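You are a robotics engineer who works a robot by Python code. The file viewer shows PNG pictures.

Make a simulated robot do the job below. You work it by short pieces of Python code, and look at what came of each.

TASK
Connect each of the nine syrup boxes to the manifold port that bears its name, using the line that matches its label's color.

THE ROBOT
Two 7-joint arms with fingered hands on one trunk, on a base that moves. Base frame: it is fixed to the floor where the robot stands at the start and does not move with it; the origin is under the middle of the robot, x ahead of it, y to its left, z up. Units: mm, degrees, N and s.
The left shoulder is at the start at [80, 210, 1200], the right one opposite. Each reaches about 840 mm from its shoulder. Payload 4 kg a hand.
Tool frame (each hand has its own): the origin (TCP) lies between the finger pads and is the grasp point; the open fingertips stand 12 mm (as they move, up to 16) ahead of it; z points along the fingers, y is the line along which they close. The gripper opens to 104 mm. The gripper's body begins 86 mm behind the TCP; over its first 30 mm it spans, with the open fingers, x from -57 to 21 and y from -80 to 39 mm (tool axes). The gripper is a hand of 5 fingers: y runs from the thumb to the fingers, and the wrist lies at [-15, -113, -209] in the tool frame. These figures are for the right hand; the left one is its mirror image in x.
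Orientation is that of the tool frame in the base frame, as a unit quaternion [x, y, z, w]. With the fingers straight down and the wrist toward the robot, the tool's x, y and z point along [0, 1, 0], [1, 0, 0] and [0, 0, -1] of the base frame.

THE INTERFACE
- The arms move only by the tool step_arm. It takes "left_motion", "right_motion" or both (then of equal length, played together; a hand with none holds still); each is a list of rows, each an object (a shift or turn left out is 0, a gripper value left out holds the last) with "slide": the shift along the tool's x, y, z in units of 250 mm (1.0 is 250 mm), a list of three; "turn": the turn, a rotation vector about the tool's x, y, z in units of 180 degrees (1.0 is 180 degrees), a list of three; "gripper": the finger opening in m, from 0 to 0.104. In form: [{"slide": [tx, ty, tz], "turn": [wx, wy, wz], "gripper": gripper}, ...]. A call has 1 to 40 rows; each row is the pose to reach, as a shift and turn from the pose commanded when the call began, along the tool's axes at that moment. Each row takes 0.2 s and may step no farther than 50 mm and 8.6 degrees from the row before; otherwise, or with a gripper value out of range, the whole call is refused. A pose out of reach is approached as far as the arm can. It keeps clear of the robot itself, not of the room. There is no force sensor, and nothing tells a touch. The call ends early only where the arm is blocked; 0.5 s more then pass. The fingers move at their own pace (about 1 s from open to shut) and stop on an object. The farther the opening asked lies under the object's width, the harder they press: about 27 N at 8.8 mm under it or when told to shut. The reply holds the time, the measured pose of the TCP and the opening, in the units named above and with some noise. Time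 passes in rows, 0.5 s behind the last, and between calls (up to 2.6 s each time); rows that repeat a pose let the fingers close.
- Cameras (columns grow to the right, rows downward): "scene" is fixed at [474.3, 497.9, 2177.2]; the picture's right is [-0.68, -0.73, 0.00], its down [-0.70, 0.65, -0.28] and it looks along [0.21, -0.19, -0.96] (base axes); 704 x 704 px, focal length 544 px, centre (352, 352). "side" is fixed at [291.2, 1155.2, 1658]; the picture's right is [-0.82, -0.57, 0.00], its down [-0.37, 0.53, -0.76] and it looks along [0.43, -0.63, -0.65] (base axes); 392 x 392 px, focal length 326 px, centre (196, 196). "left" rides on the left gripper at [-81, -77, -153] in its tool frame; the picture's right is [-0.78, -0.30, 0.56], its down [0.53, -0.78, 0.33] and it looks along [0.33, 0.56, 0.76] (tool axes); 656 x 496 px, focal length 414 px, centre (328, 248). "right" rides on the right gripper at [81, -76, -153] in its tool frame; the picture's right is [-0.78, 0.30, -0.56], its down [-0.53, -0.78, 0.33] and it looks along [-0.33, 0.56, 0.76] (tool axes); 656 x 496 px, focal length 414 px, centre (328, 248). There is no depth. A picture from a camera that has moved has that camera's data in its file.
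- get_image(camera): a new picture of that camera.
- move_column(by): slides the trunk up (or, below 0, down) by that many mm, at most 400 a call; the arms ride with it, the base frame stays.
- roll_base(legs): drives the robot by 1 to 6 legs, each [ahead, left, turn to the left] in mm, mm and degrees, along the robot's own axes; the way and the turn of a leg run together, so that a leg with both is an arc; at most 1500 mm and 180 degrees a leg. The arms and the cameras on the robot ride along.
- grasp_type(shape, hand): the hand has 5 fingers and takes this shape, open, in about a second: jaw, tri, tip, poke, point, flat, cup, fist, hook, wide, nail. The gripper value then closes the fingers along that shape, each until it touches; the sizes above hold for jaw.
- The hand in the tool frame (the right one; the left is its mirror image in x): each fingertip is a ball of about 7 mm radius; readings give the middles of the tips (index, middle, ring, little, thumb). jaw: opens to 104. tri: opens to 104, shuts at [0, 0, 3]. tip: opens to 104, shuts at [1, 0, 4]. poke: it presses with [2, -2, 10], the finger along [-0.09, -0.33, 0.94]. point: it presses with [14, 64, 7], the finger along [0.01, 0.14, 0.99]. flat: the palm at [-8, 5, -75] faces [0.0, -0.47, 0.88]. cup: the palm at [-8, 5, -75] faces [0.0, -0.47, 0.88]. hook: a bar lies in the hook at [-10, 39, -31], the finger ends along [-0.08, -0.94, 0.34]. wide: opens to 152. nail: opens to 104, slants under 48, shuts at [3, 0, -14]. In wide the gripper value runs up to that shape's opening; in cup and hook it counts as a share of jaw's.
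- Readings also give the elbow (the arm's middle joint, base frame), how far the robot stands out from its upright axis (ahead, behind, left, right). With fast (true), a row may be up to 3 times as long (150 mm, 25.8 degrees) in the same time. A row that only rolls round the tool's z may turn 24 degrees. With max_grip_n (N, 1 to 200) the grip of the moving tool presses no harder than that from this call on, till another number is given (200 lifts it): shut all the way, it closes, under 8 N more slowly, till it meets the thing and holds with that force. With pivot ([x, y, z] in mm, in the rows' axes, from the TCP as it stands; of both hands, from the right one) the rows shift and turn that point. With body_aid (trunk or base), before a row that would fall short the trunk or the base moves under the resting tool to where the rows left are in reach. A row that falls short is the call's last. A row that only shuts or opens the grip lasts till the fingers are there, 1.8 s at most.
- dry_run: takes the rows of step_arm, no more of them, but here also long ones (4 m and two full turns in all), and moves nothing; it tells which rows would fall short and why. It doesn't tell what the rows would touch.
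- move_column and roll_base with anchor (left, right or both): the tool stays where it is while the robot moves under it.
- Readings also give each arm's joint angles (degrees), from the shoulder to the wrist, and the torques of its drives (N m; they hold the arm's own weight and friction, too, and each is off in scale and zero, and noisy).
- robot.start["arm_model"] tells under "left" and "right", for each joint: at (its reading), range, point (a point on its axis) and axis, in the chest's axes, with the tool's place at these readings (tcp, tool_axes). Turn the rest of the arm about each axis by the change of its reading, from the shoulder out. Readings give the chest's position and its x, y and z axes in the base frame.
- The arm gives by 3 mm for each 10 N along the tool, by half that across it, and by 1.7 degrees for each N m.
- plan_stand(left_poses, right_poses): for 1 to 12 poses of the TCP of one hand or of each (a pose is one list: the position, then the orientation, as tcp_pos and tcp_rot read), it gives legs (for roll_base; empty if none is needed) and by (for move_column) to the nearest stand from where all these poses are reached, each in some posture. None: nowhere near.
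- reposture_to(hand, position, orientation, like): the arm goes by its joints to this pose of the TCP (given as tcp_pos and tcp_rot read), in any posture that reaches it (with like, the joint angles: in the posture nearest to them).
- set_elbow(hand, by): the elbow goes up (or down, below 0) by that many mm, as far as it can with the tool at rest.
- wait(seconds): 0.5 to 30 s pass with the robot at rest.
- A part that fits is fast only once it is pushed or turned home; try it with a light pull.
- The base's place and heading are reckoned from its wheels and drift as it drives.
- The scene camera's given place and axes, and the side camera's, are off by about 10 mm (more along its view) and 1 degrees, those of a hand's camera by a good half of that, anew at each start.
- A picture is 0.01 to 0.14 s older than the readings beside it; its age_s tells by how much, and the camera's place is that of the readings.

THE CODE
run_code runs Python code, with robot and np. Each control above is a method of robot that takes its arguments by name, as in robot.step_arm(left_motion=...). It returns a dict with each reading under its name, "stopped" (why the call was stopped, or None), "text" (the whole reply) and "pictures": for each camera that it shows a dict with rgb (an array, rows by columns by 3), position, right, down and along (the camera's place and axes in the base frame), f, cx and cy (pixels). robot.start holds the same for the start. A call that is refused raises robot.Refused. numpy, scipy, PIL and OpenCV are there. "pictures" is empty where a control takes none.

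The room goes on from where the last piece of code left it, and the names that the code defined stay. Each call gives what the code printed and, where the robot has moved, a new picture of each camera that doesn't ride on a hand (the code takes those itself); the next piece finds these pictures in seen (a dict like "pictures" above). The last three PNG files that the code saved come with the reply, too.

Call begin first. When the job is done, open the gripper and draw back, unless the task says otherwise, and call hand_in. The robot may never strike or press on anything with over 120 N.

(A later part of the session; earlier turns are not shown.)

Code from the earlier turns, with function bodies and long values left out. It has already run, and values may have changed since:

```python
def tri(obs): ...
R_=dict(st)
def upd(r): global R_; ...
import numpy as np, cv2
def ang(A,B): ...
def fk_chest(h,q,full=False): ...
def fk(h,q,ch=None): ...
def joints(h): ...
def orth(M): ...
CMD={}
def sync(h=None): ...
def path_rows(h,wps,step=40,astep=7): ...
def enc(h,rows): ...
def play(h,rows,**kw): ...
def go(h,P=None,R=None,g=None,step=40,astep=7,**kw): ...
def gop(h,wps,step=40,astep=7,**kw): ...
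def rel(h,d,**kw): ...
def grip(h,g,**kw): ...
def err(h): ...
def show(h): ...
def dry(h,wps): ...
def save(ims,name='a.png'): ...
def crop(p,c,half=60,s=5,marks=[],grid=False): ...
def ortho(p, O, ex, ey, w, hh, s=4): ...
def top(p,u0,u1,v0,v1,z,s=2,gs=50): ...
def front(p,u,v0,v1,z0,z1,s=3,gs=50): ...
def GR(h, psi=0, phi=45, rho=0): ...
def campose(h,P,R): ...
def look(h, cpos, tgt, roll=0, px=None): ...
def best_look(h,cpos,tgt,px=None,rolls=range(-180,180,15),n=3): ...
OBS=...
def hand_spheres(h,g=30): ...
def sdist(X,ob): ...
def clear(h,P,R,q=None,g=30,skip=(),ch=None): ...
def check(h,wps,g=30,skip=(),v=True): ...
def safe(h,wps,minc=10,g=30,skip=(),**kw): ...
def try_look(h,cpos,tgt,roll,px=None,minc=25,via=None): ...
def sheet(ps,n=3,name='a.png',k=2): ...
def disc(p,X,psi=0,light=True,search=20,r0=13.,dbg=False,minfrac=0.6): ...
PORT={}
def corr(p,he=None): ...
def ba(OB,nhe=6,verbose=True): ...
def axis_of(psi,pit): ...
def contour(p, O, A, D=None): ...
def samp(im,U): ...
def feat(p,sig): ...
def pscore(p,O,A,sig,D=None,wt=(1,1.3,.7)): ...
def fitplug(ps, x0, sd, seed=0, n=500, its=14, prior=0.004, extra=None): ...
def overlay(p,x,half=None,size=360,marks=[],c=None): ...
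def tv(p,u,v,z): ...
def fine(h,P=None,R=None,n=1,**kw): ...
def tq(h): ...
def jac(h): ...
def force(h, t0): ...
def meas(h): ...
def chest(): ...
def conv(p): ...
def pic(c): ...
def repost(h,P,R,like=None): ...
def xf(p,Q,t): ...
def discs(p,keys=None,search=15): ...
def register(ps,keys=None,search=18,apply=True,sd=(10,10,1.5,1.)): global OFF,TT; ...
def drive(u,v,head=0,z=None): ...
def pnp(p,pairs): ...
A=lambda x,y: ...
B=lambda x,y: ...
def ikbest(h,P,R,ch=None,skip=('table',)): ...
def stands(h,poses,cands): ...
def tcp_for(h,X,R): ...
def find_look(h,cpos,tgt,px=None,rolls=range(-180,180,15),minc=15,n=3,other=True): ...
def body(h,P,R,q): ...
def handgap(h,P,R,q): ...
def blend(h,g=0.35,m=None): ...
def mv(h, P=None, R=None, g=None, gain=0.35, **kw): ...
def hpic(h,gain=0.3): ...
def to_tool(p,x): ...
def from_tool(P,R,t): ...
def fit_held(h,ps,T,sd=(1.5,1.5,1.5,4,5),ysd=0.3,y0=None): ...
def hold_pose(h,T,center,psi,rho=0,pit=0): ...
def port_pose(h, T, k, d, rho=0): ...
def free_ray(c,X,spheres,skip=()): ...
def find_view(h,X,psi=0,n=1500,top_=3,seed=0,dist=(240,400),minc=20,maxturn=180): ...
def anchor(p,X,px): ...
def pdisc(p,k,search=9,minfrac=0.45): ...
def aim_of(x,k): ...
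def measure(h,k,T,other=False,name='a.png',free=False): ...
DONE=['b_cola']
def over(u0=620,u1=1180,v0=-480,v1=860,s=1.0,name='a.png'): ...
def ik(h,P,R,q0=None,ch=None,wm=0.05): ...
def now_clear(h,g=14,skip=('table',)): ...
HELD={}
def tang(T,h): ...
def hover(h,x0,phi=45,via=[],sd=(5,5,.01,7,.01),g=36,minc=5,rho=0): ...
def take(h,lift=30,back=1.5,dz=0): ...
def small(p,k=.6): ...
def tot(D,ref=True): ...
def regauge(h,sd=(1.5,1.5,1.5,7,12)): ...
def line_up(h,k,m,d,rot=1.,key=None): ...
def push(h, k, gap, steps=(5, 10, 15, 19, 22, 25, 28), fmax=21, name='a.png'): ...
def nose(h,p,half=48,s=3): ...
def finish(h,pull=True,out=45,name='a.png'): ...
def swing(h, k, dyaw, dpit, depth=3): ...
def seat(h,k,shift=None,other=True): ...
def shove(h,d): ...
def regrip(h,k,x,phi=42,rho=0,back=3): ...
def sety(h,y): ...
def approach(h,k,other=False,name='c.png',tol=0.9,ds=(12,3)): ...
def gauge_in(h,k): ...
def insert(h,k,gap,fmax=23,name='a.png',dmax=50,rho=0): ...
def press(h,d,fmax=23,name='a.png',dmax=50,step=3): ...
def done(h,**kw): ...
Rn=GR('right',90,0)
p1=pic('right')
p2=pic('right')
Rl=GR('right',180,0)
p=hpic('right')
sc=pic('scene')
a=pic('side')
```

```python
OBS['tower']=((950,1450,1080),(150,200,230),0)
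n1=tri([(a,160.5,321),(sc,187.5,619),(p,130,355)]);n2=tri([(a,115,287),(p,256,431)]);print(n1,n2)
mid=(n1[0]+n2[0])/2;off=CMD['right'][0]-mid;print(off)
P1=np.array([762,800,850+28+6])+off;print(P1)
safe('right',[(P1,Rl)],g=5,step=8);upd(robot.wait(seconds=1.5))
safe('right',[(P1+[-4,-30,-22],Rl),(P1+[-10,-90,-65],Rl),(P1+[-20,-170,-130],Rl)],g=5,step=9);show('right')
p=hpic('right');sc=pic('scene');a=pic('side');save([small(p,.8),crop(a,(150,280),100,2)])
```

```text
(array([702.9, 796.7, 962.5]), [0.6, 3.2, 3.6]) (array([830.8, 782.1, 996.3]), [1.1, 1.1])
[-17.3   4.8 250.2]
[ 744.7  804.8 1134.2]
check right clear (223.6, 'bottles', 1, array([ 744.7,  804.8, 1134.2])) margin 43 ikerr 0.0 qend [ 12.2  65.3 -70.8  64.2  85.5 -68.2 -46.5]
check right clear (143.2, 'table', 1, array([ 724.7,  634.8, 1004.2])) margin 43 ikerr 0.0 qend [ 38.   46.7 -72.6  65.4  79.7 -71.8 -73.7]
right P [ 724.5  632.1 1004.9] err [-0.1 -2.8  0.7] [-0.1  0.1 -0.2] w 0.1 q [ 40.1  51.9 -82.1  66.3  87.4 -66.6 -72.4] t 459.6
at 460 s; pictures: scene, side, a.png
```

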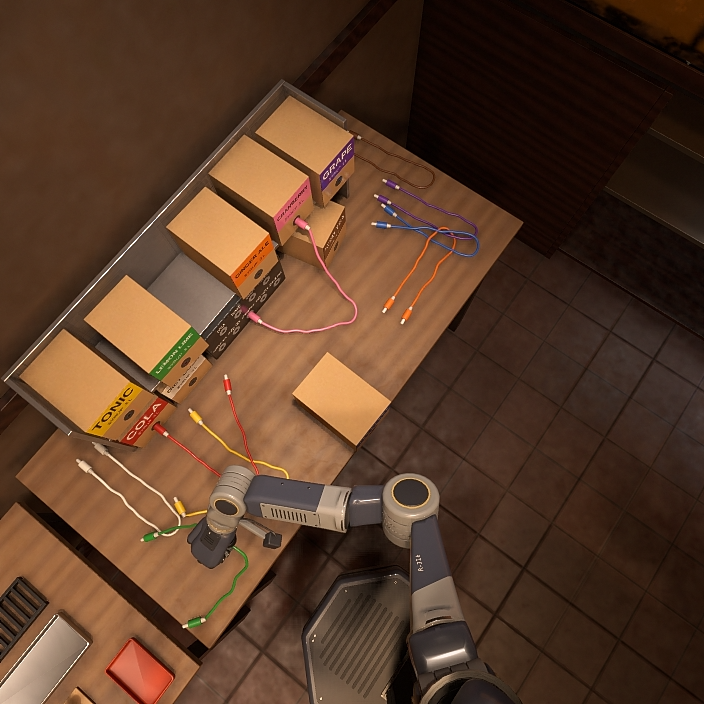

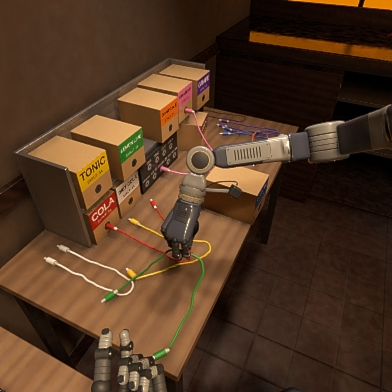

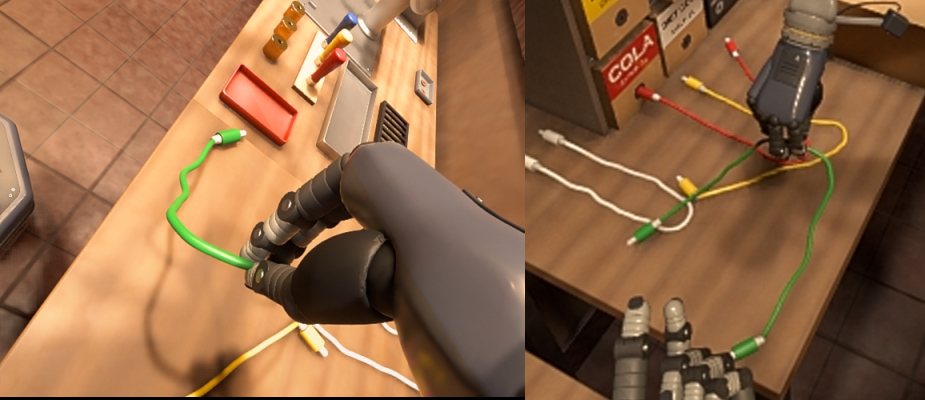

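```python
safe('right',[((700,570,930),Rl),((682,520,880),Rl),((680,512,866),Rl)],g=5,step=9,minc=3)
play('right',[(*CMD['right'],45)]*6);print(R_['right_fingertips'])
safe('right',[((680,512,960),Rl),((620,420,1120),GR('right',120,0))],g=45,minc=-2)
over(s=1.0)
```

```text
check right clear (5.0, 'table', 1, array([680., 512., 866.])) margin 41 ikerr 0.0 qend [  48.    38.3  -72.9   43.1   81.7  -69.  -106.8]
[[8.6, 30.7, 4.1], [-8.8, 29.9, 3.6], [-24.8, -6.7, -55.6], [-37.4, -8.1, -61.6], [0.3, -31.3, 3.6]]
check right clear (36.3, 'table', 1, array([680. , 512. , 897.3])) margin 15 ikerr 0.0 qend [ 91.8  24.2 -61.9 111.8  51.4 -93.8 -39.1]
at 470 s; pictures: scene, side, a.png
```

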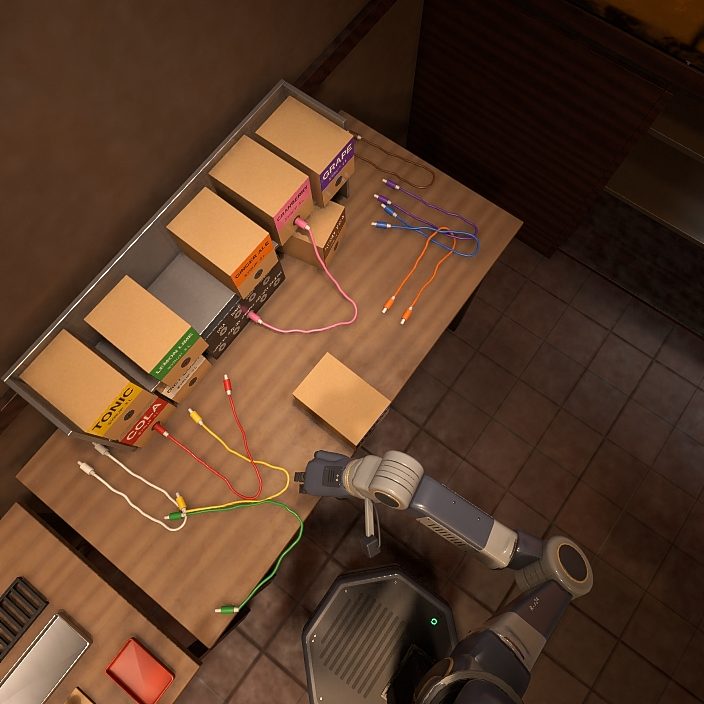

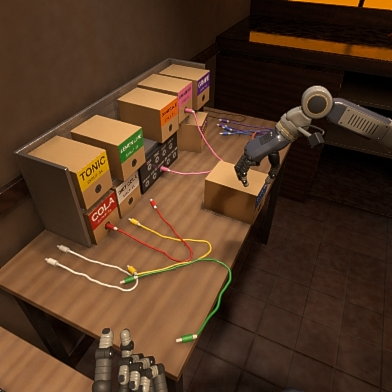

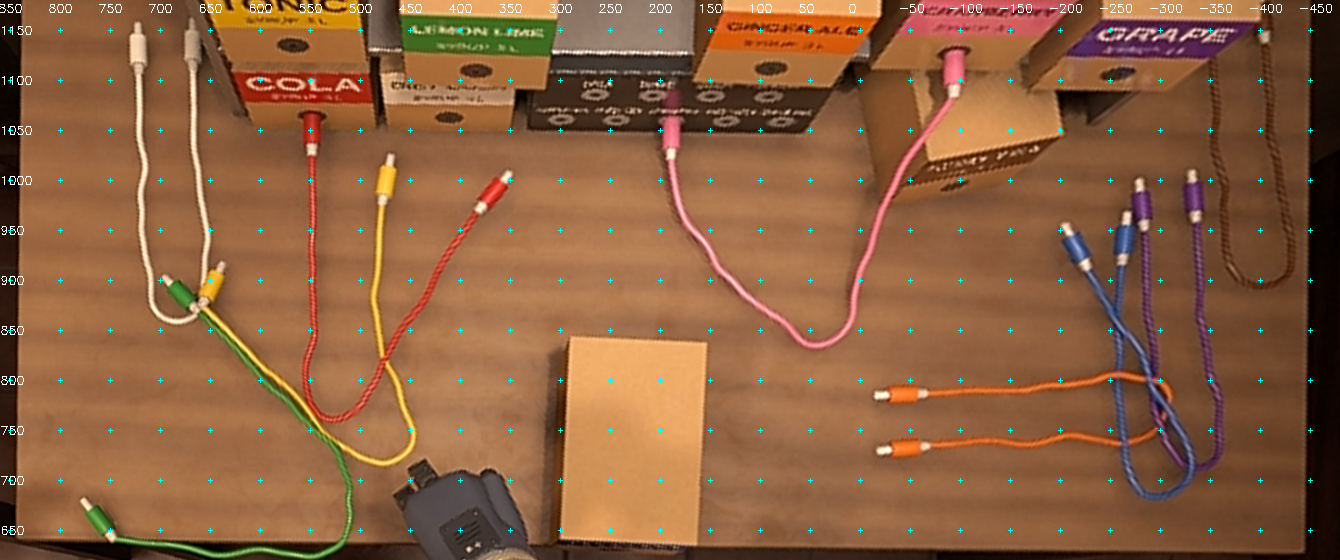

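```python
upd(robot.move_column(by=-130));sync()
safe('left',[((600,1000,1200),None)])
lib18=r'''
def place(h,c,psi,via=[],phi=45,minc=3,g=36):
    T=HELD[h]['T'];R=GR(h,psi,phi);c=np.array([c[0],c[1],859.5]);P=c-R@T[0]
    safe(h,list(via)+[(P+[0,0,14],R)],g=14,step=14,astep=4,minc=minc);blend(h,.5);go(h,P,R,step=5)
    grip(h,g);go(h,CMD[h][0]+[0,0,45]-axis_of(psi,0)*15,step=15);blend(h,.5)
'''
exec(lib18);open('lib.py','a').write(lib18)
ok=hover('right',(664,762,858,38),via=[((640,700,1020),GR('right',60,40))],sd=(7,7,.01,9,.01))
if ok:
    take('right',lift=25)
    place('right',(745,795),65,via=[((790,790,900),GR('right',50,45))])
over(620,1180,300,860,s=1.0,name='c.png')
```

```text
check left clear (92.9, 'bottles', 5, array([ 643.1,  971.3, 1124.9])) margin 12 ikerr 0.0 qend [  93.7   29.9  -51.1  106.1  112.3 -103.2  138.9]
check right clear (35.2, 'table', 1, array([644.4, 746.7, 901.4])) margin 3 ikerr 0.0 qend [  53.1   12.6 -119.1   96.7  -43.7  -79.3  140.9]
hover [657.  765.  858.   38.4   0. ] 0.39 [655.4 764.8 858.   38.2   0. ] 0.51 clear (68.0, 'table2', 2)
down [ 0.9 -0.2 -0.2] [ 0.   0.4 -3. ]
y raw -1.1 tips 0.2 gap 36.7
held w 18.4 9.4 T [-1.5 -0.6  6.6] (40.4, -4.9) score 0.43
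check right clear (13.0, 'table', 1, array([744. , 791.5, 879.2])) margin 9 ikerr 0.0 qend [  88.7  -17.6 -102.2   81.9  -14.4  -30.4   55.6]
at 492 s; pictures: scene, side, a.png, c.png
```

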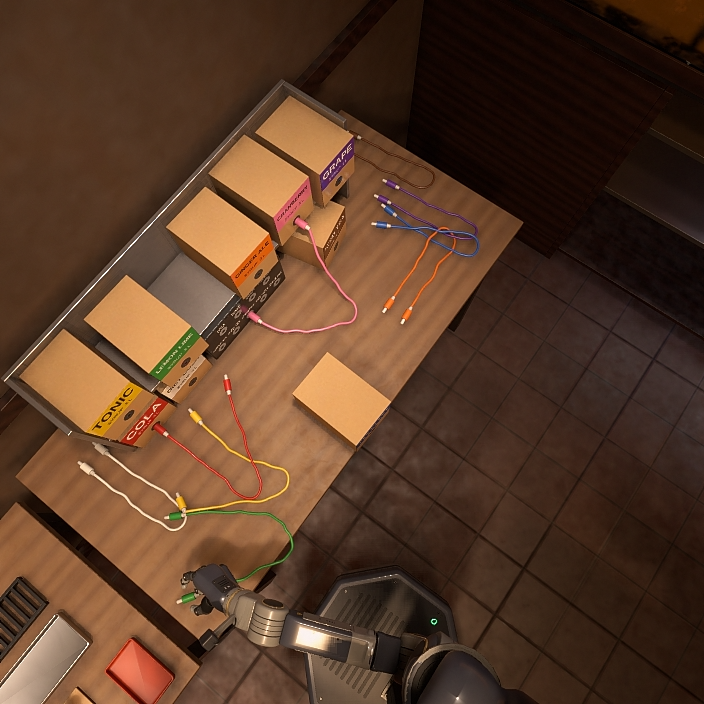

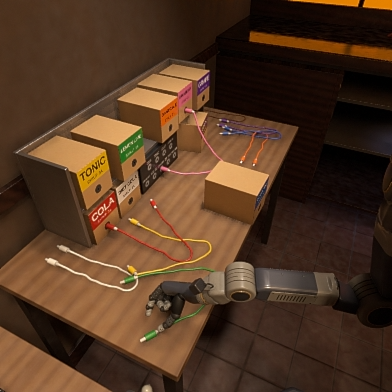

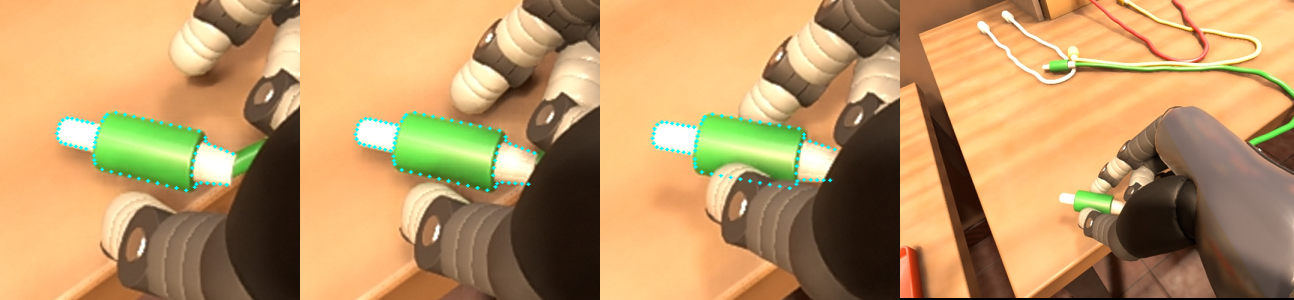

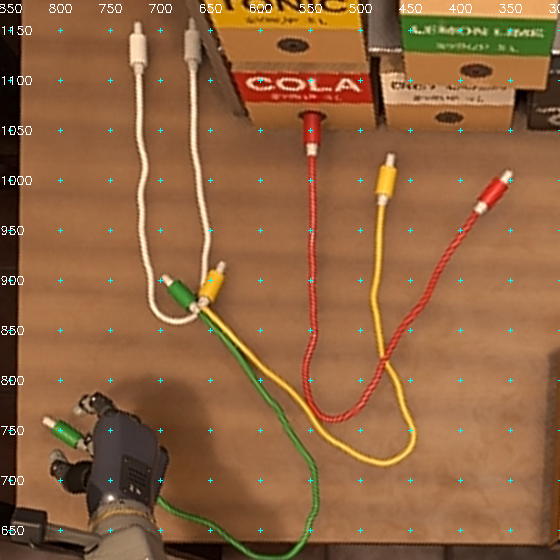

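```python
lib19=r'''
def take(h,lift=30,back=1.5,dz=1.5):
    H=HELD[h];xg=H['x'];R=GR(h,xg[3],H['phi'],H['rho']);P=tcp_for(h,xg[:3]-axis_of(xg[3],0)*back,R)+[0,0,dz]
    mv(h,P+[0,0,7],R,step=8);t0=tq(h);go(h,P,R,step=4);F=force(h,t0);print('down',err(h)[0],F)
    if F[2]<-8: go(h,P+[0,0,15],R);raise RuntimeError('contact on the way down')
    for i in range(3):
        grip(h,0);ft=R_[h+'_fingertips']
        if ft[0][1]-ft[4][1]<31 and R_[h+'_gripper_width']<16.5:break
        print('stall',R_[h+'_gripper_width']);grip(h,26);P=P+[0,0,1.3];go(h,P,R)
    w=R_[h+'_gripper_width'];pb=pic(h);xb,s=fitplug([pb],xg,(2,2,.01,4,2));T=to_tool(pb,xb);ym=[(ft[0][1]+ft[4][1])/2]
    mv(h,P+[0,0,lift],R,step=10);ft=R_[h+'_fingertips'];ym.append((ft[0][1]+ft[4][1])/2)
    y=(T[0][1]-YB[h])*.4+np.mean(ym)*.6;print('y raw %.1f tips'%T[0][1],np.round(ym,1),'gap %.1f'%(ft[0][1]-ft[4][1]))
    T=(np.array([T[0][0],y,T[0][2]]),T[1]);pc=hpic(h);xc,s,T=fit_held(h,[pc],T,sd=(1.5,1.5,1.5,5,6))
    print('held w',w,R_[h+'_gripper_width'],'T',T[0],tang(T,h),'score',round(s,2))
    H['T']=T;H['y']=y;save(H['ims'][1:]+[overlay(pb,xb,size=300),overlay(pc,xc,size=300),small(pc)])
    if R_[h+'_gripper_width']<3 or s<0.18: raise RuntimeError('doubtful grip')
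    return s
YB={'right':0.6,'left':0.}
'''
exec(lib19);open('lib.py','a').write(lib19)
ok=hover('right',(888,680,859,47),via=[((800,740,950),None)],sd=(6,6,.8,9,4),g=28)
if ok:
    take('right',lift=30,back=0)
    place('right',(830,790),60,via=[((850,750,900),GR('right',55,45))])
    safe('right',[((760,600,1080),GR('right',60,45))])
over(620,1180,300,860,s=1.0,name='c.png')
```

```text
check right clear (36.2, 'table', 1, array([871.1, 661.8, 902.4])) margin 0 ikerr 41.6 qend [107.  -35.5 -90.   77.7 -25.1 -18.7  45.1]
Traceback (most recent call last):
  File "code95", line 22, in <module>
    ok=hover('right',(888,680,859,47),via=[((800,740,950),None)],sd=(6,6,.8,9,4),g=28)
RuntimeError: path not clear
at 493 s; pictures: scene, side
```

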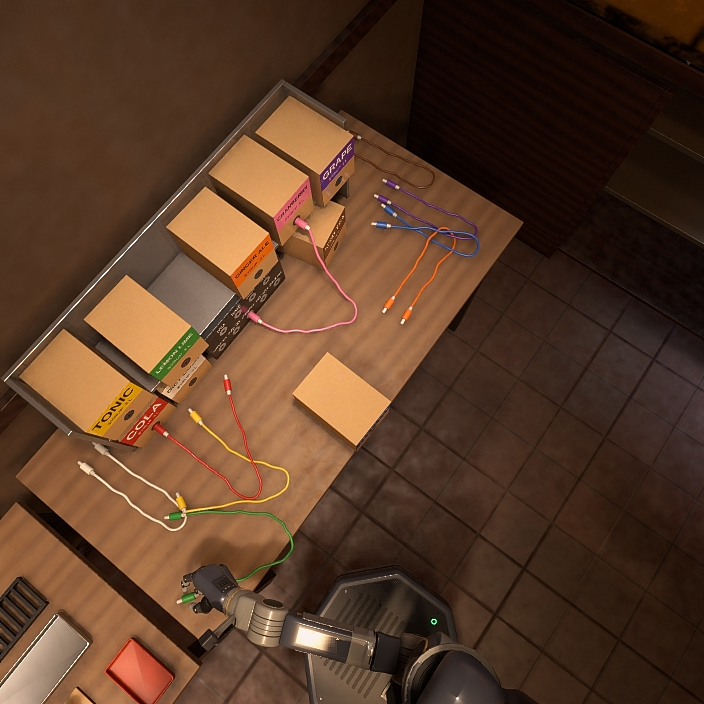

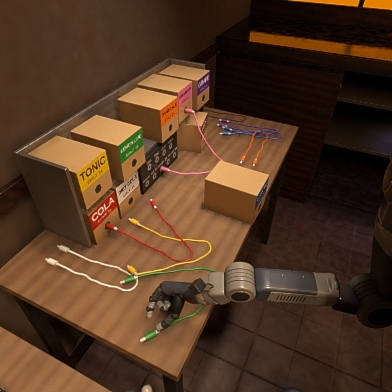

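```python
show('right')
go('right',CMD['right'][0]+[0,-30,140])
repost('right',(720,700,1080),GR('right',47,45),like=[10,25,-25,115,-10,-90,70]);show('right')
stands('right',[((888,680,858),GR('right',47,45)),((1135,722,858),GR('right',0,45)),((1000,660,858),GR('right',0,45)),((1030,411,885),GR('right',0,45)),((830,790,858),GR('right',60,45))],[(330,760,1250,28)])
```

```text
right P [735.  778.7 911. ] err [-1.3  0.4  0.2] [0.1 0.1 0. ] w 25.2 q [  88.1   -9.6 -109.6   90.6  -14.2  -38.4   65.5] t 492.7
right P [ 719.4  699.7 1079.9] err [0. 0. 0.] [0. 0. 0.] w 26.1 q [ -3.7  13.2 -28.6 119.2 -22.4 -83.   87.1] t 497.8
stand (330, 760, 1250, 28)
    (888, 680, 858) [-27 -19  34 107 -18 -41  95] e 0.0 m 40 (130.1, 'wallL', 3) elb [421 523 973]
    (1135, 722, 858) [ -2  57  29  17 -86 -62 153] e 0.1 m 15 (33.0, 'rack', 5) elb [ 702  739 1072]
    (1000, 660, 858) [-29  25  47  73 -69 -66 130] e 0.0 m 42 (30.4, 'wallL', 0) elb [548 714 972]
    (1030, 411, 885) [  7  28  51  76 -44 -43  87] e 0.0 m 71 (3.5, 'rack', 0) elb [613 672 980]
    (830, 790, 858) [-33 -21  20 109 -28 -44 103] e 0.0 m 38 (40.5, 'table2', 2) elb [431 507 976]
at 498 s; pictures: scene, side
```

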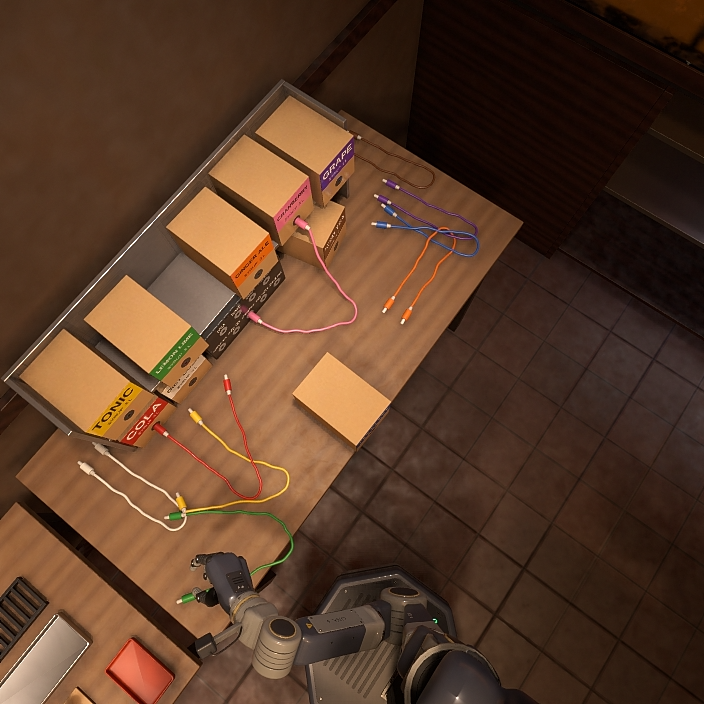

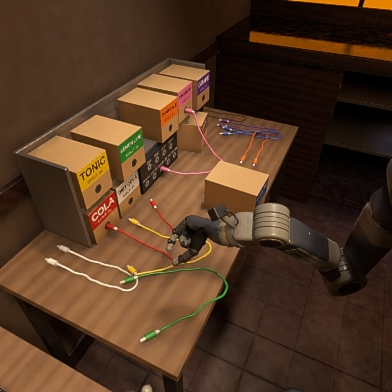

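```python
ok=hover('right',(888,680,859,47),via=[((820,670,980),None)],sd=(6,6,.8,9,4),g=28)
if ok:
    take('right',lift=30,back=0)
    place('right',(825,790),62,via=[((850,750,900),GR('right',55,45))])
    safe('right',[((760,650,1080),GR('right',40,45))])
over(620,1180,300,860,s=1.0,name='c.png')
```

```text
check right clear (36.2, 'table', 1, array([871.1, 661.8, 902.4])) margin 34 ikerr 0.0 qend [  5.2  21.5 -26.2  70.5 -17.5 -39.3  92.1]
hover [881.2 682.1 858.8  44.5  -4.3] 0.28 [881.1 681.9 858.5  45.1  -4.4] 0.45 clear (144.6, 'wallL', 3)
down [-0.   1.6  2.9] [ 0.6  0.4 -1.8]
y raw -0.9 tips [-1.8 -2.7] gap 22.4
held w 8.7 4.8 T [-1.9 -2.   5.5] (46.5, -13.0) score 0.43
check right clear (12.6, 'table', 1, array([825.6, 786.8, 878.8])) margin 65 ikerr 0.0 qend [ -5.8  21.  -28.6  66.8 -16.9 -34.2  92. ]
check right clear (73.0, 'table', 1, array([808.7, 752.9, 939.3])) margin 32 ikerr 0.0 qend [ -0.1  16.1 -23.5 114.6 -21.2 -80.7  86.5]
at 513 s; pictures: scene, side, a.png, c.png
```

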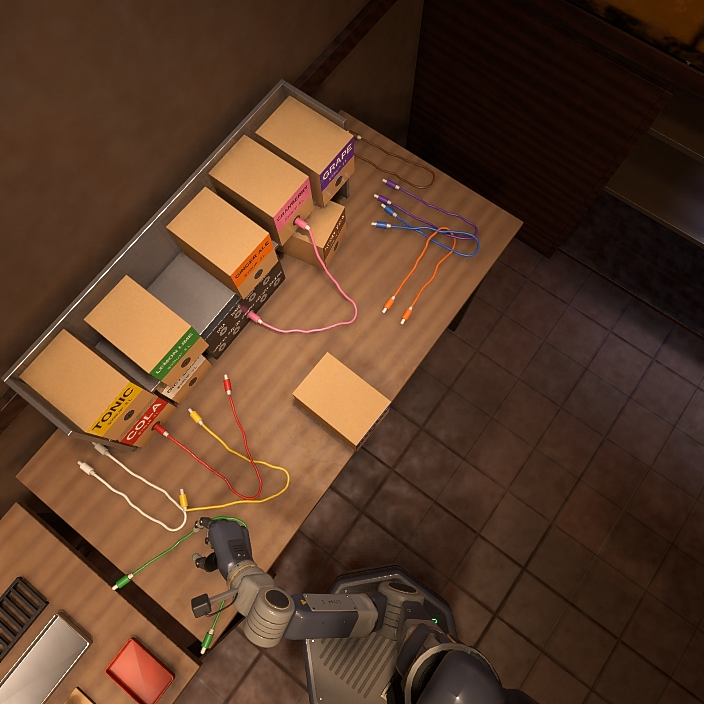

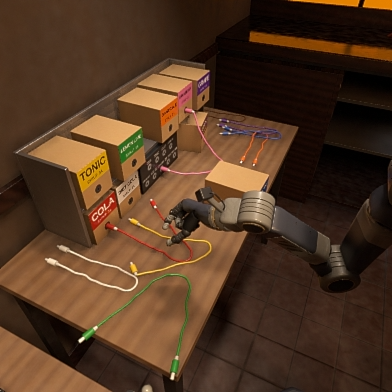

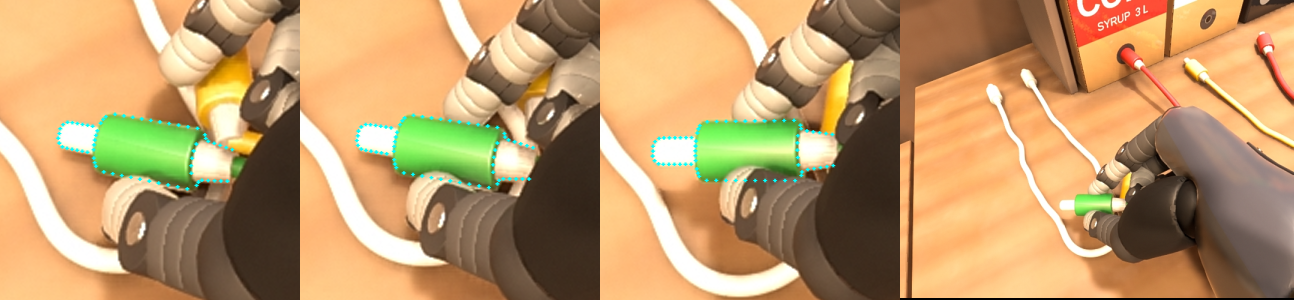

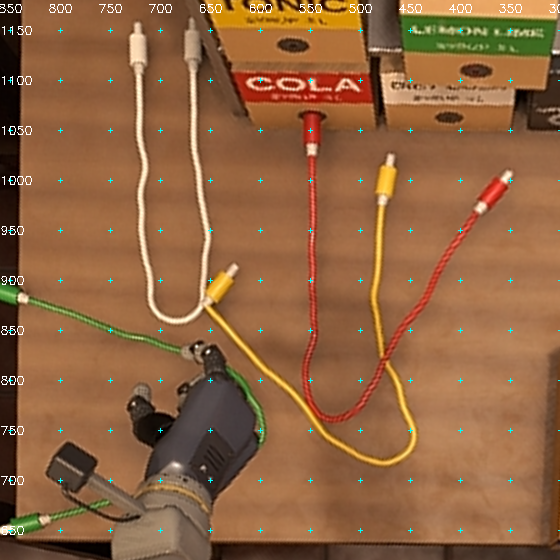

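```python
upd(robot.wait(seconds=1));sc=pic('scene');a=pic('side')
save([top(sc,600,1000,520,920,858,s=1.6,gs=50),crop(a,(135,325),64,5)])
```

```text
at 514 s; pictures: scene, side, a.png
```

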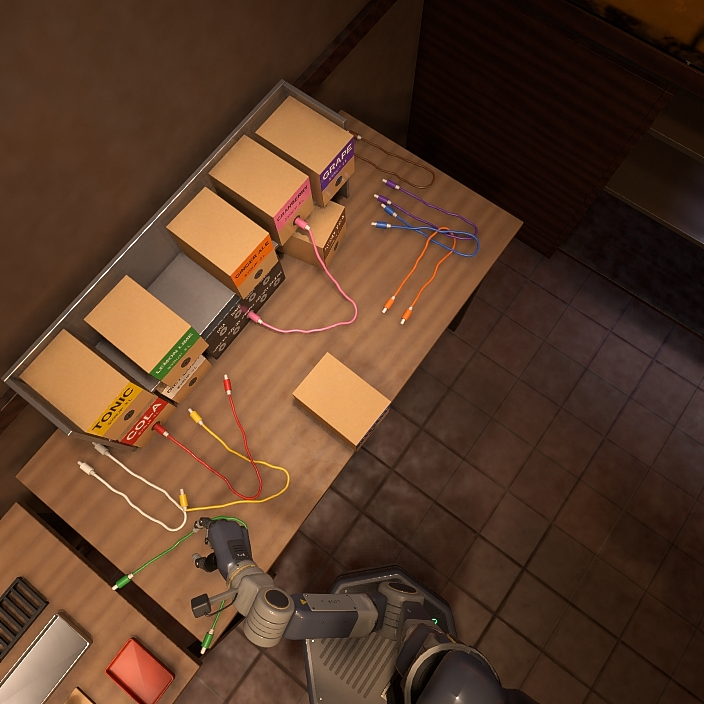

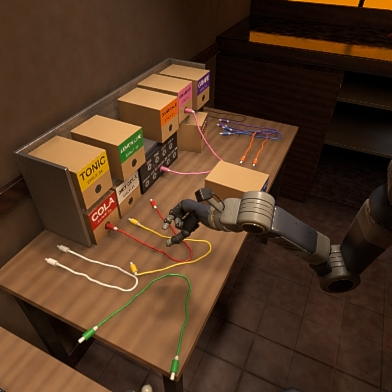

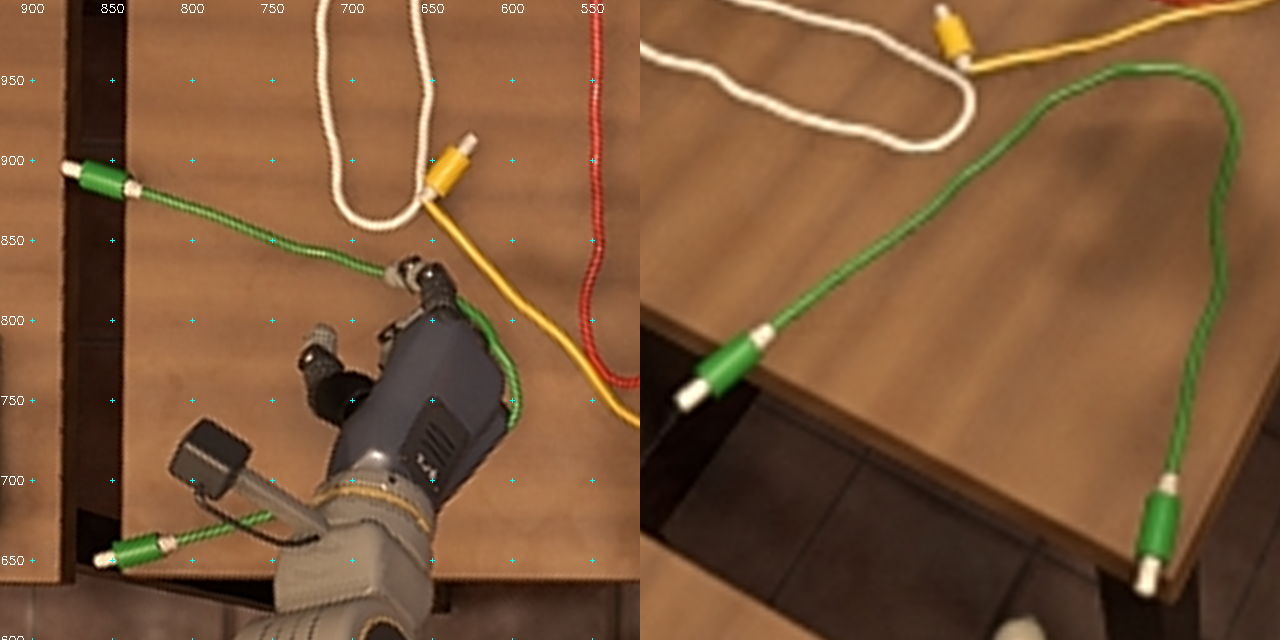

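```python
grip('right',22);Rn=GR('right',90,10)
safe('right',[((755,640,1000),Rn),((755,635,890),Rn)],g=22);blend('right',.6)
p=hpic('right');im0=top(p,660,860,540,740,853,s=2,gs=20)
mv('right',(755,635,868),Rn,step=8);t0=tq('right');go('right',(755,635,861.5),Rn,step=3);print(err('right')[0],force('right',t0))
go('right',(752,566,861.5),Rn,step=6);print(err('right')[0],force('right',t0))
go('right',(752,575,870),Rn,step=6);safe('right',[((752,575,950),Rn),((680,450,1080),GR('right',60,30))],minc=0)
save([im0,top(pic('scene'),600,1000,450,900,858,s=1.2,gs=50)])
```

```text
check right clear (27.5, 'table', 1, array([755., 635., 890.])) margin 30 ikerr 0.0 qend [ 17.4  14.8 -30.8  89.5   6.1 -64.1  19. ]
[ 0.9 -0.   0.6] [0.3 1.1 0.7]
[ 1.5 -0.2  3. ] [ 0.6 -0.  -1.4]
check right clear (47.5, 'table', 1, array([752., 575., 910.])) margin 18 ikerr 0.0 qend [ 41.6  17.4 -11.2 122.4  26.1 -96.7  25. ]
at 526 s; pictures: scene, side, a.png
```

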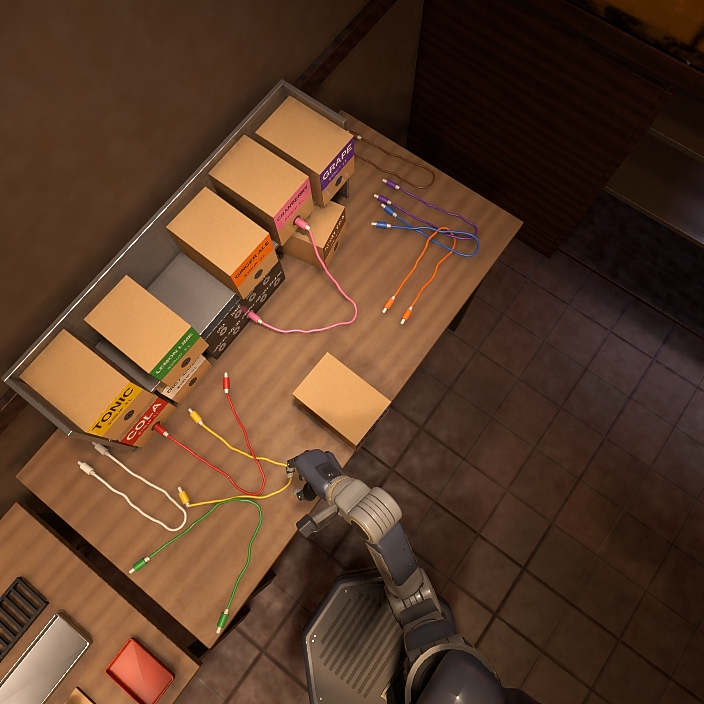

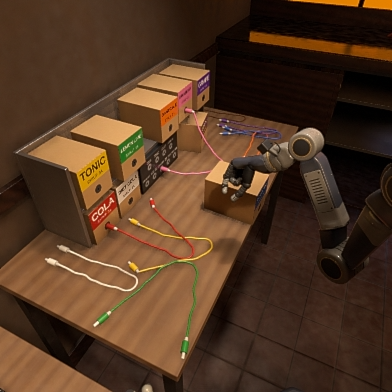

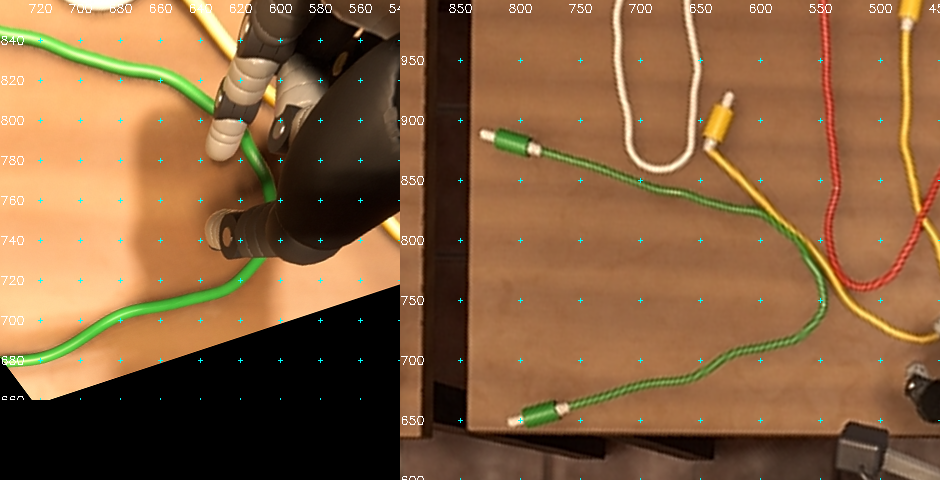

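```python
safe('right',[((700,620,1150),GR('right',10,45))])
drive(325,775,28,1270)
safe('right',[((900,560,1030),GR('right',0,45))],g=22);blend('right',.7);p1=hpic('right')
safe('right',[((960,700,1000),GR('right',0,45))],g=22);blend('right',.5);p2=hpic('right')
register([p1,p2],keys=[k for k in PORT if k not in DONE]);show('right')
save([small(p1),small(p2)])
```

```text
check right clear (163.6, 'sour', 10, array([ 684.,  484., 1094.])) margin 2 ikerr 0.0 qend [ -31.4   27.8   -7.3  117.5  -56.  -112.7   96.8]
chest [ 323.2  774.3 1272.8] 29.1
check right clear (104.7, 'table', 21, array([ 807. ,  854.9, 1108.4])) margin 5 ikerr 0.0 qend [ -4.1   8.9  24.8 118.2 -45.8 -86.1  99.1]
check right clear (80.1, 'upL', 0, array([ 944.9,  665.7, 1007.3])) margin 21 ikerr 0.0 qend [ -7.2  23.4   7.   93.  -56.2 -93.6 119.3]
register [ -2.8 -16.9   0.3  -0.3] n 9 res med 1.3 max 24.9 ['m_grape', 'm_diet']
right P [957.  679.7 999.4] err [-0.7 -1.3  0.3] [ 0.  -0.1  0. ] w 20.6 q [-10.7  22.4  11.9  94.6 -57.4 -92.1 118.4] t 537.3
at 537 s; pictures: scene, side, a.png
```

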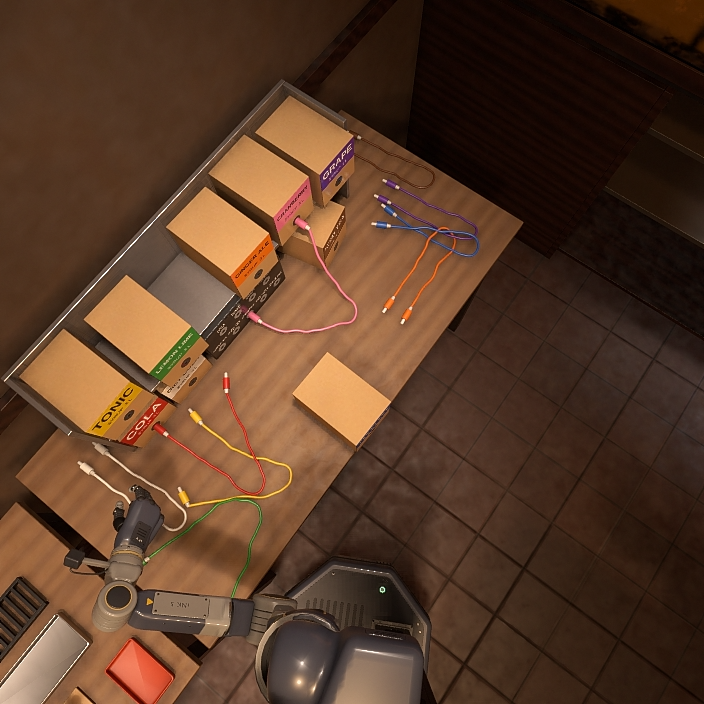

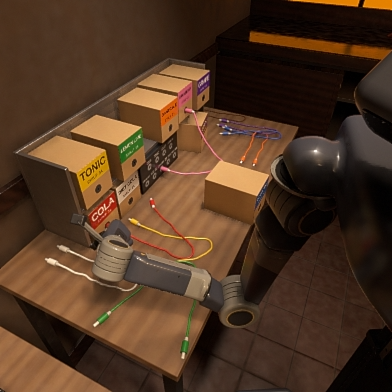

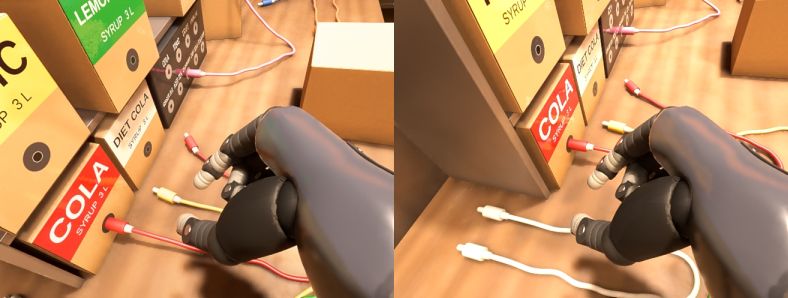

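```python
def reg(ps,**kw): return register(ps,keys=[k for k in PORT if k not in DONE],**kw)
reg([p1,p2],search=8)
x,s=fitplug([p2],(1133,722,858,0,0),(5,5,.01,6,.01));print(x,s)
ok=hover('right',x,via=[((1040,725,950),GR('right',5,45))],sd=(3,3,.01,5,.01),g=32);show('right')
```

```text
register [-1.1 -0.2  0.  -0.3] n 16 res med 0.7 max 1.3 []
[1130.   720.   858.     1.2    0. ] 0.43304625919423206
check right clear (29.6, 'rack', 6, array([1105.2,  719.5,  901.4])) margin 27 ikerr 0.0 qend [  2.7  45.3   1.7  39.5 -56.5 -70.8 142. ]
hover [1128.2  721.6  858.     1.8   -0. ] 0.37 [1127.9  721.2  858.     1.7   -0. ] 0.35 clear (32.4, 'rack', 6)
right P [1122.5  723.4  882.1] err [1.7 0.9 1.9] [ 0.1  0.  -0.1] w 29.2 q [  1.3  49.5   9.4  29.2 -64.6 -65.1 146.6] t 540.8
at 541 s; pictures: scene, side, a.png
```

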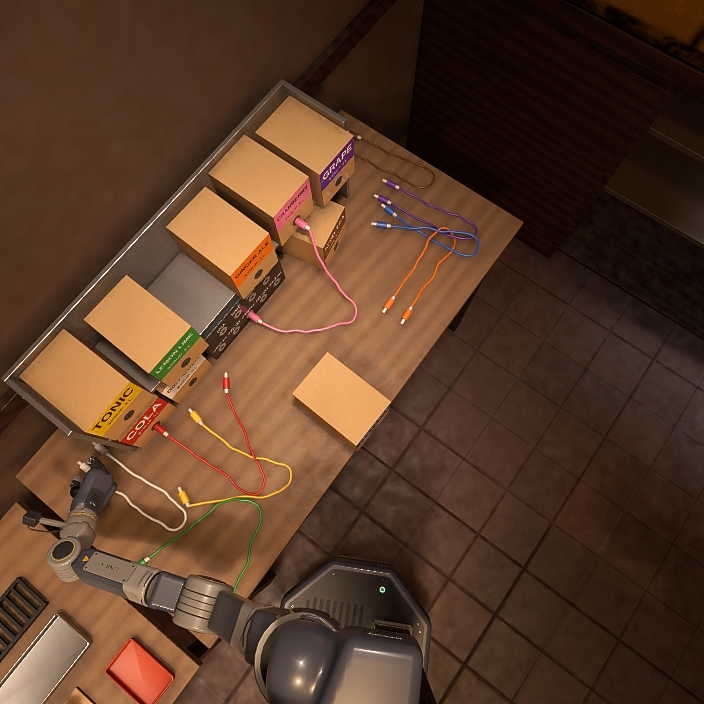

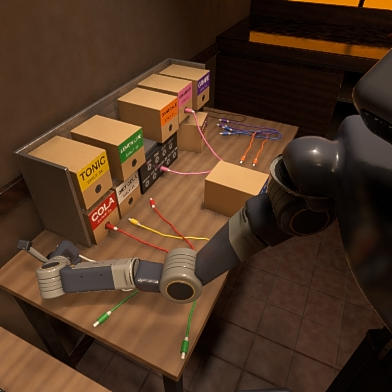

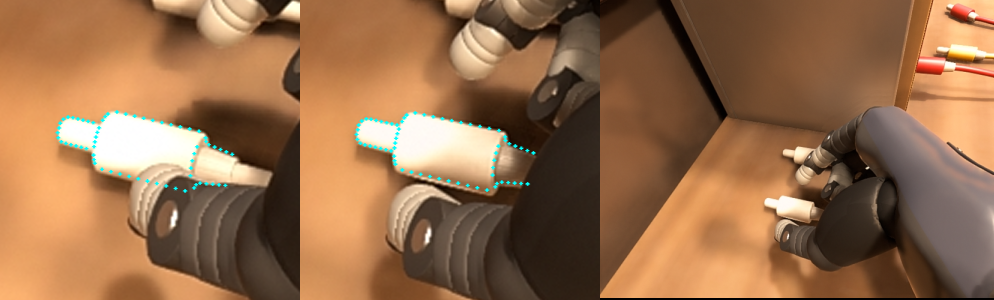

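```python
take('right',lift=30,back=2.5)
safe('right',[((1100,725,1000),None),((980,720,1130),None)],g=14,step=15);im,p=regauge('right')
sc=pic('scene');a=pic('side');save([im,crop(a,(110,255),75,3),crop(sc,(140,490),75,3)],'c.png')
```

```text
down [ 0.5 -0.1  2. ] [ 2.7 -0.2 -1.7]
y raw -0.4 tips [-1.4 -1.6] gap 23.5
held w 3.0 9.0 T [ 1.5 -1.1  6.3] (44.2, -1.9) score 0.34
check right clear (32.4, 'rack', 6, array([1115.1,  722.5,  927.1])) margin 13 ikerr 0.0 qend [ -12.1   44.    10.6   92.1  -63.1 -102.   101.7]
gauge T [ 2.9 -1.   5.9] (29.7, 0.4) score 0.35 w 8.9 x [ 984.5  720.4 1129.5    1.4   15.1]
at 551 s; pictures: scene, side, a.png, c.png
```

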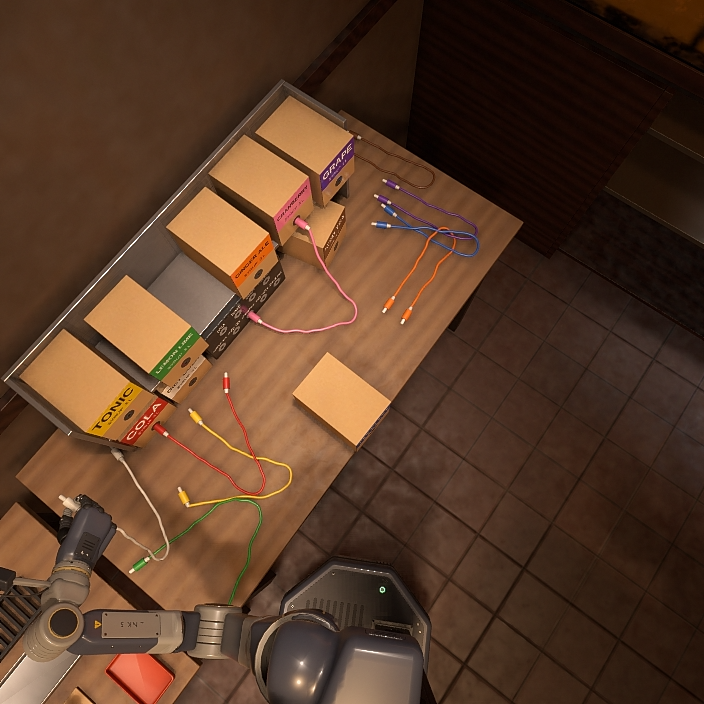

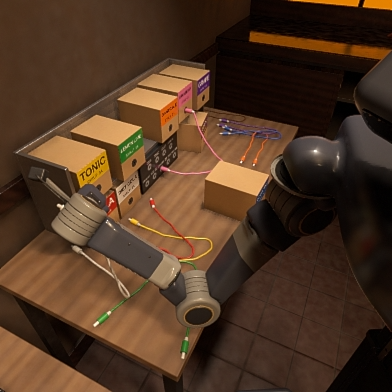

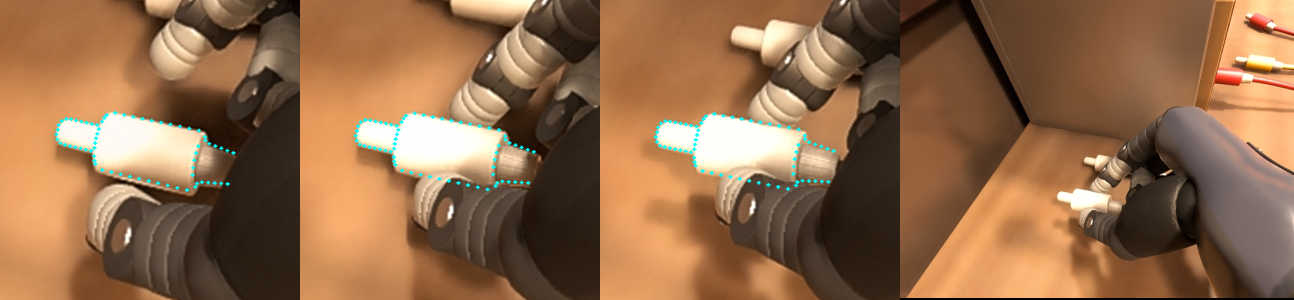

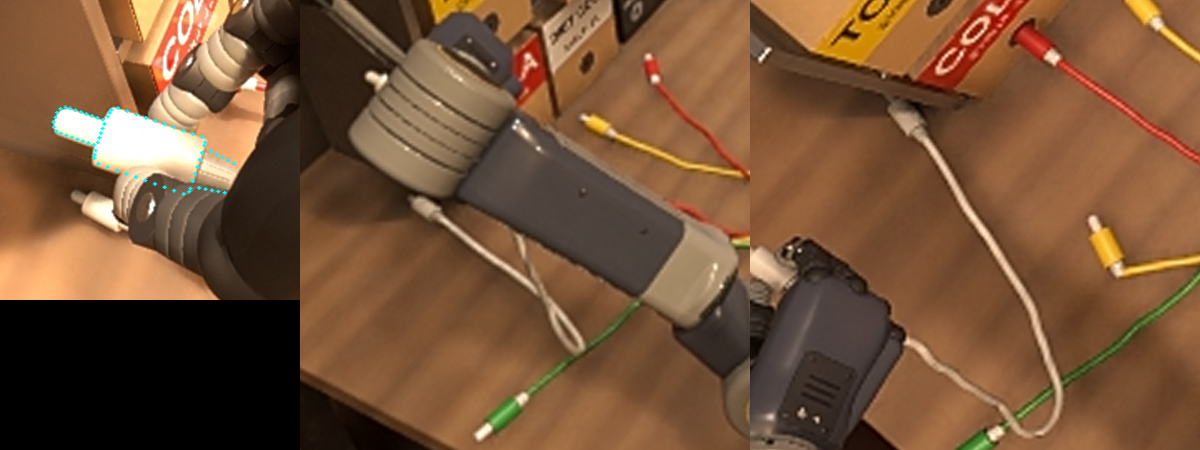

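```python
safe('right',[((950,700,1150),GR('right',0,85)),((880,660,1170),GR('right',0,90))],g=14,step=15,astep=5);im,p=regauge('right');show('right')
sc=pic('scene');a=pic('side');save([im,crop(a,(110,255),75,3),crop(sc,(140,490),75,3)],'c.png')
```

```text
check right clear (88.8, 'table', 21, array([ 957.4,  704.9, 1145.1])) margin 19 ikerr 0.0 qend [ -8.7   3.7  -4.1 120.4 -83.1 -80.5 145.3]
gauge T [ 2.8 -1.1  6.2] (28.5, 1.1) score 0.31 w 8.9 x [ 886.2  662.7 1174.1   -2.5   61.4]
right P [ 880.5  660.2 1171.8] err [ 0.5 -0.3  1.4] [0.1 0.  0.1] w 8.9 q [-14.9   3.8   2.2 121.  -83.  -80.2 144.7] t 556.8
at 557 s; pictures: scene, side, c.png
```

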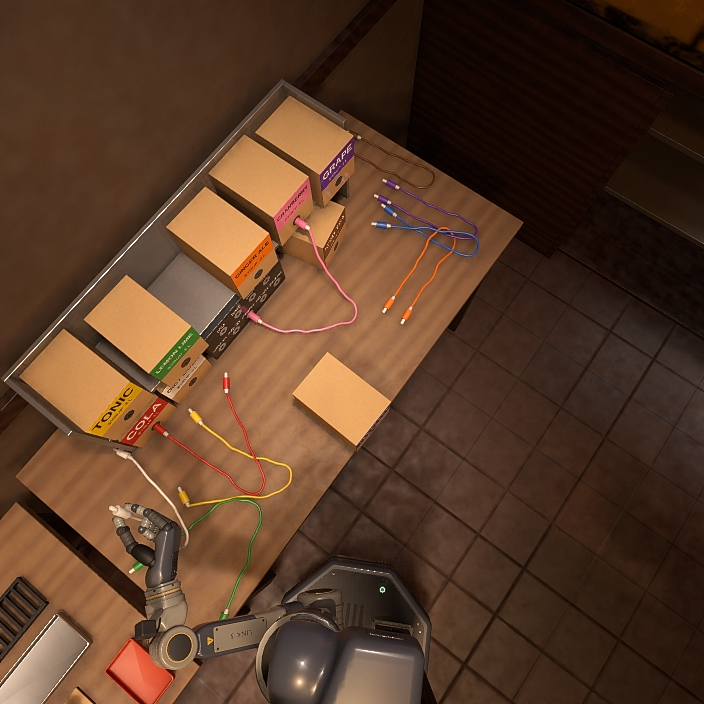

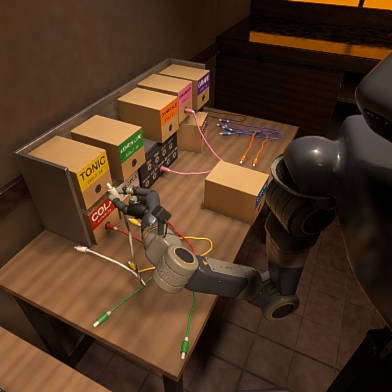

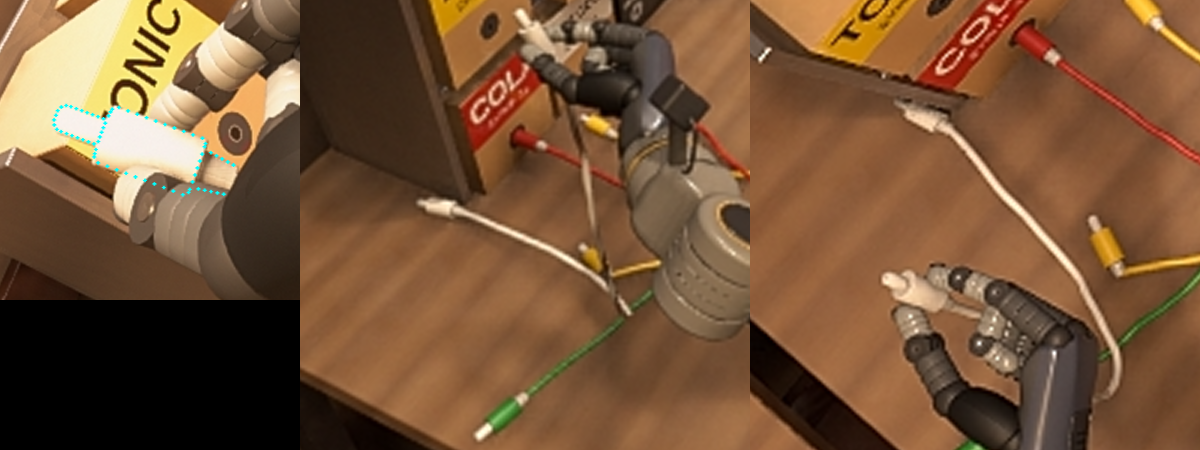

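```python
safe('right',[((870,690,1180),GR('right',0,100))],g=14,step=15,astep=5)
for i in range(2):
    upd(robot.move_column(by=70));sync();sc=pic('scene');a=pic('side')
    if i==0: im1=crop(a,(110,245),75,3)
im,p=regauge('right');show('right')
save([im,im1,crop(a,(110,245),75,3),crop(sc,(140,490),75,3)],'c.png')
```

```text
check right clear (120.7, 'table', 21, array([ 870.,  690., 1180.])) margin 13 ikerr 0.0 qend [-15.9   3.7  -2.3 114.3 -94.2 -81.2 158.7]
gauge T [ 3.  -1.2  5.9] (28.9, -0.0) score 0.36 w 8.9 x [ 875.8  691.  1321.7    0.3   71. ]
right P [ 870.8  689.8 1320.5] err [ 0.1 -0.   0.8] [-0. -0.  0.] w 8.9 q [-19.3   3.3   1.  114.8 -94.4 -81.1 158.6] t 561.4
at 561 s; pictures: scene, side, c.png
```

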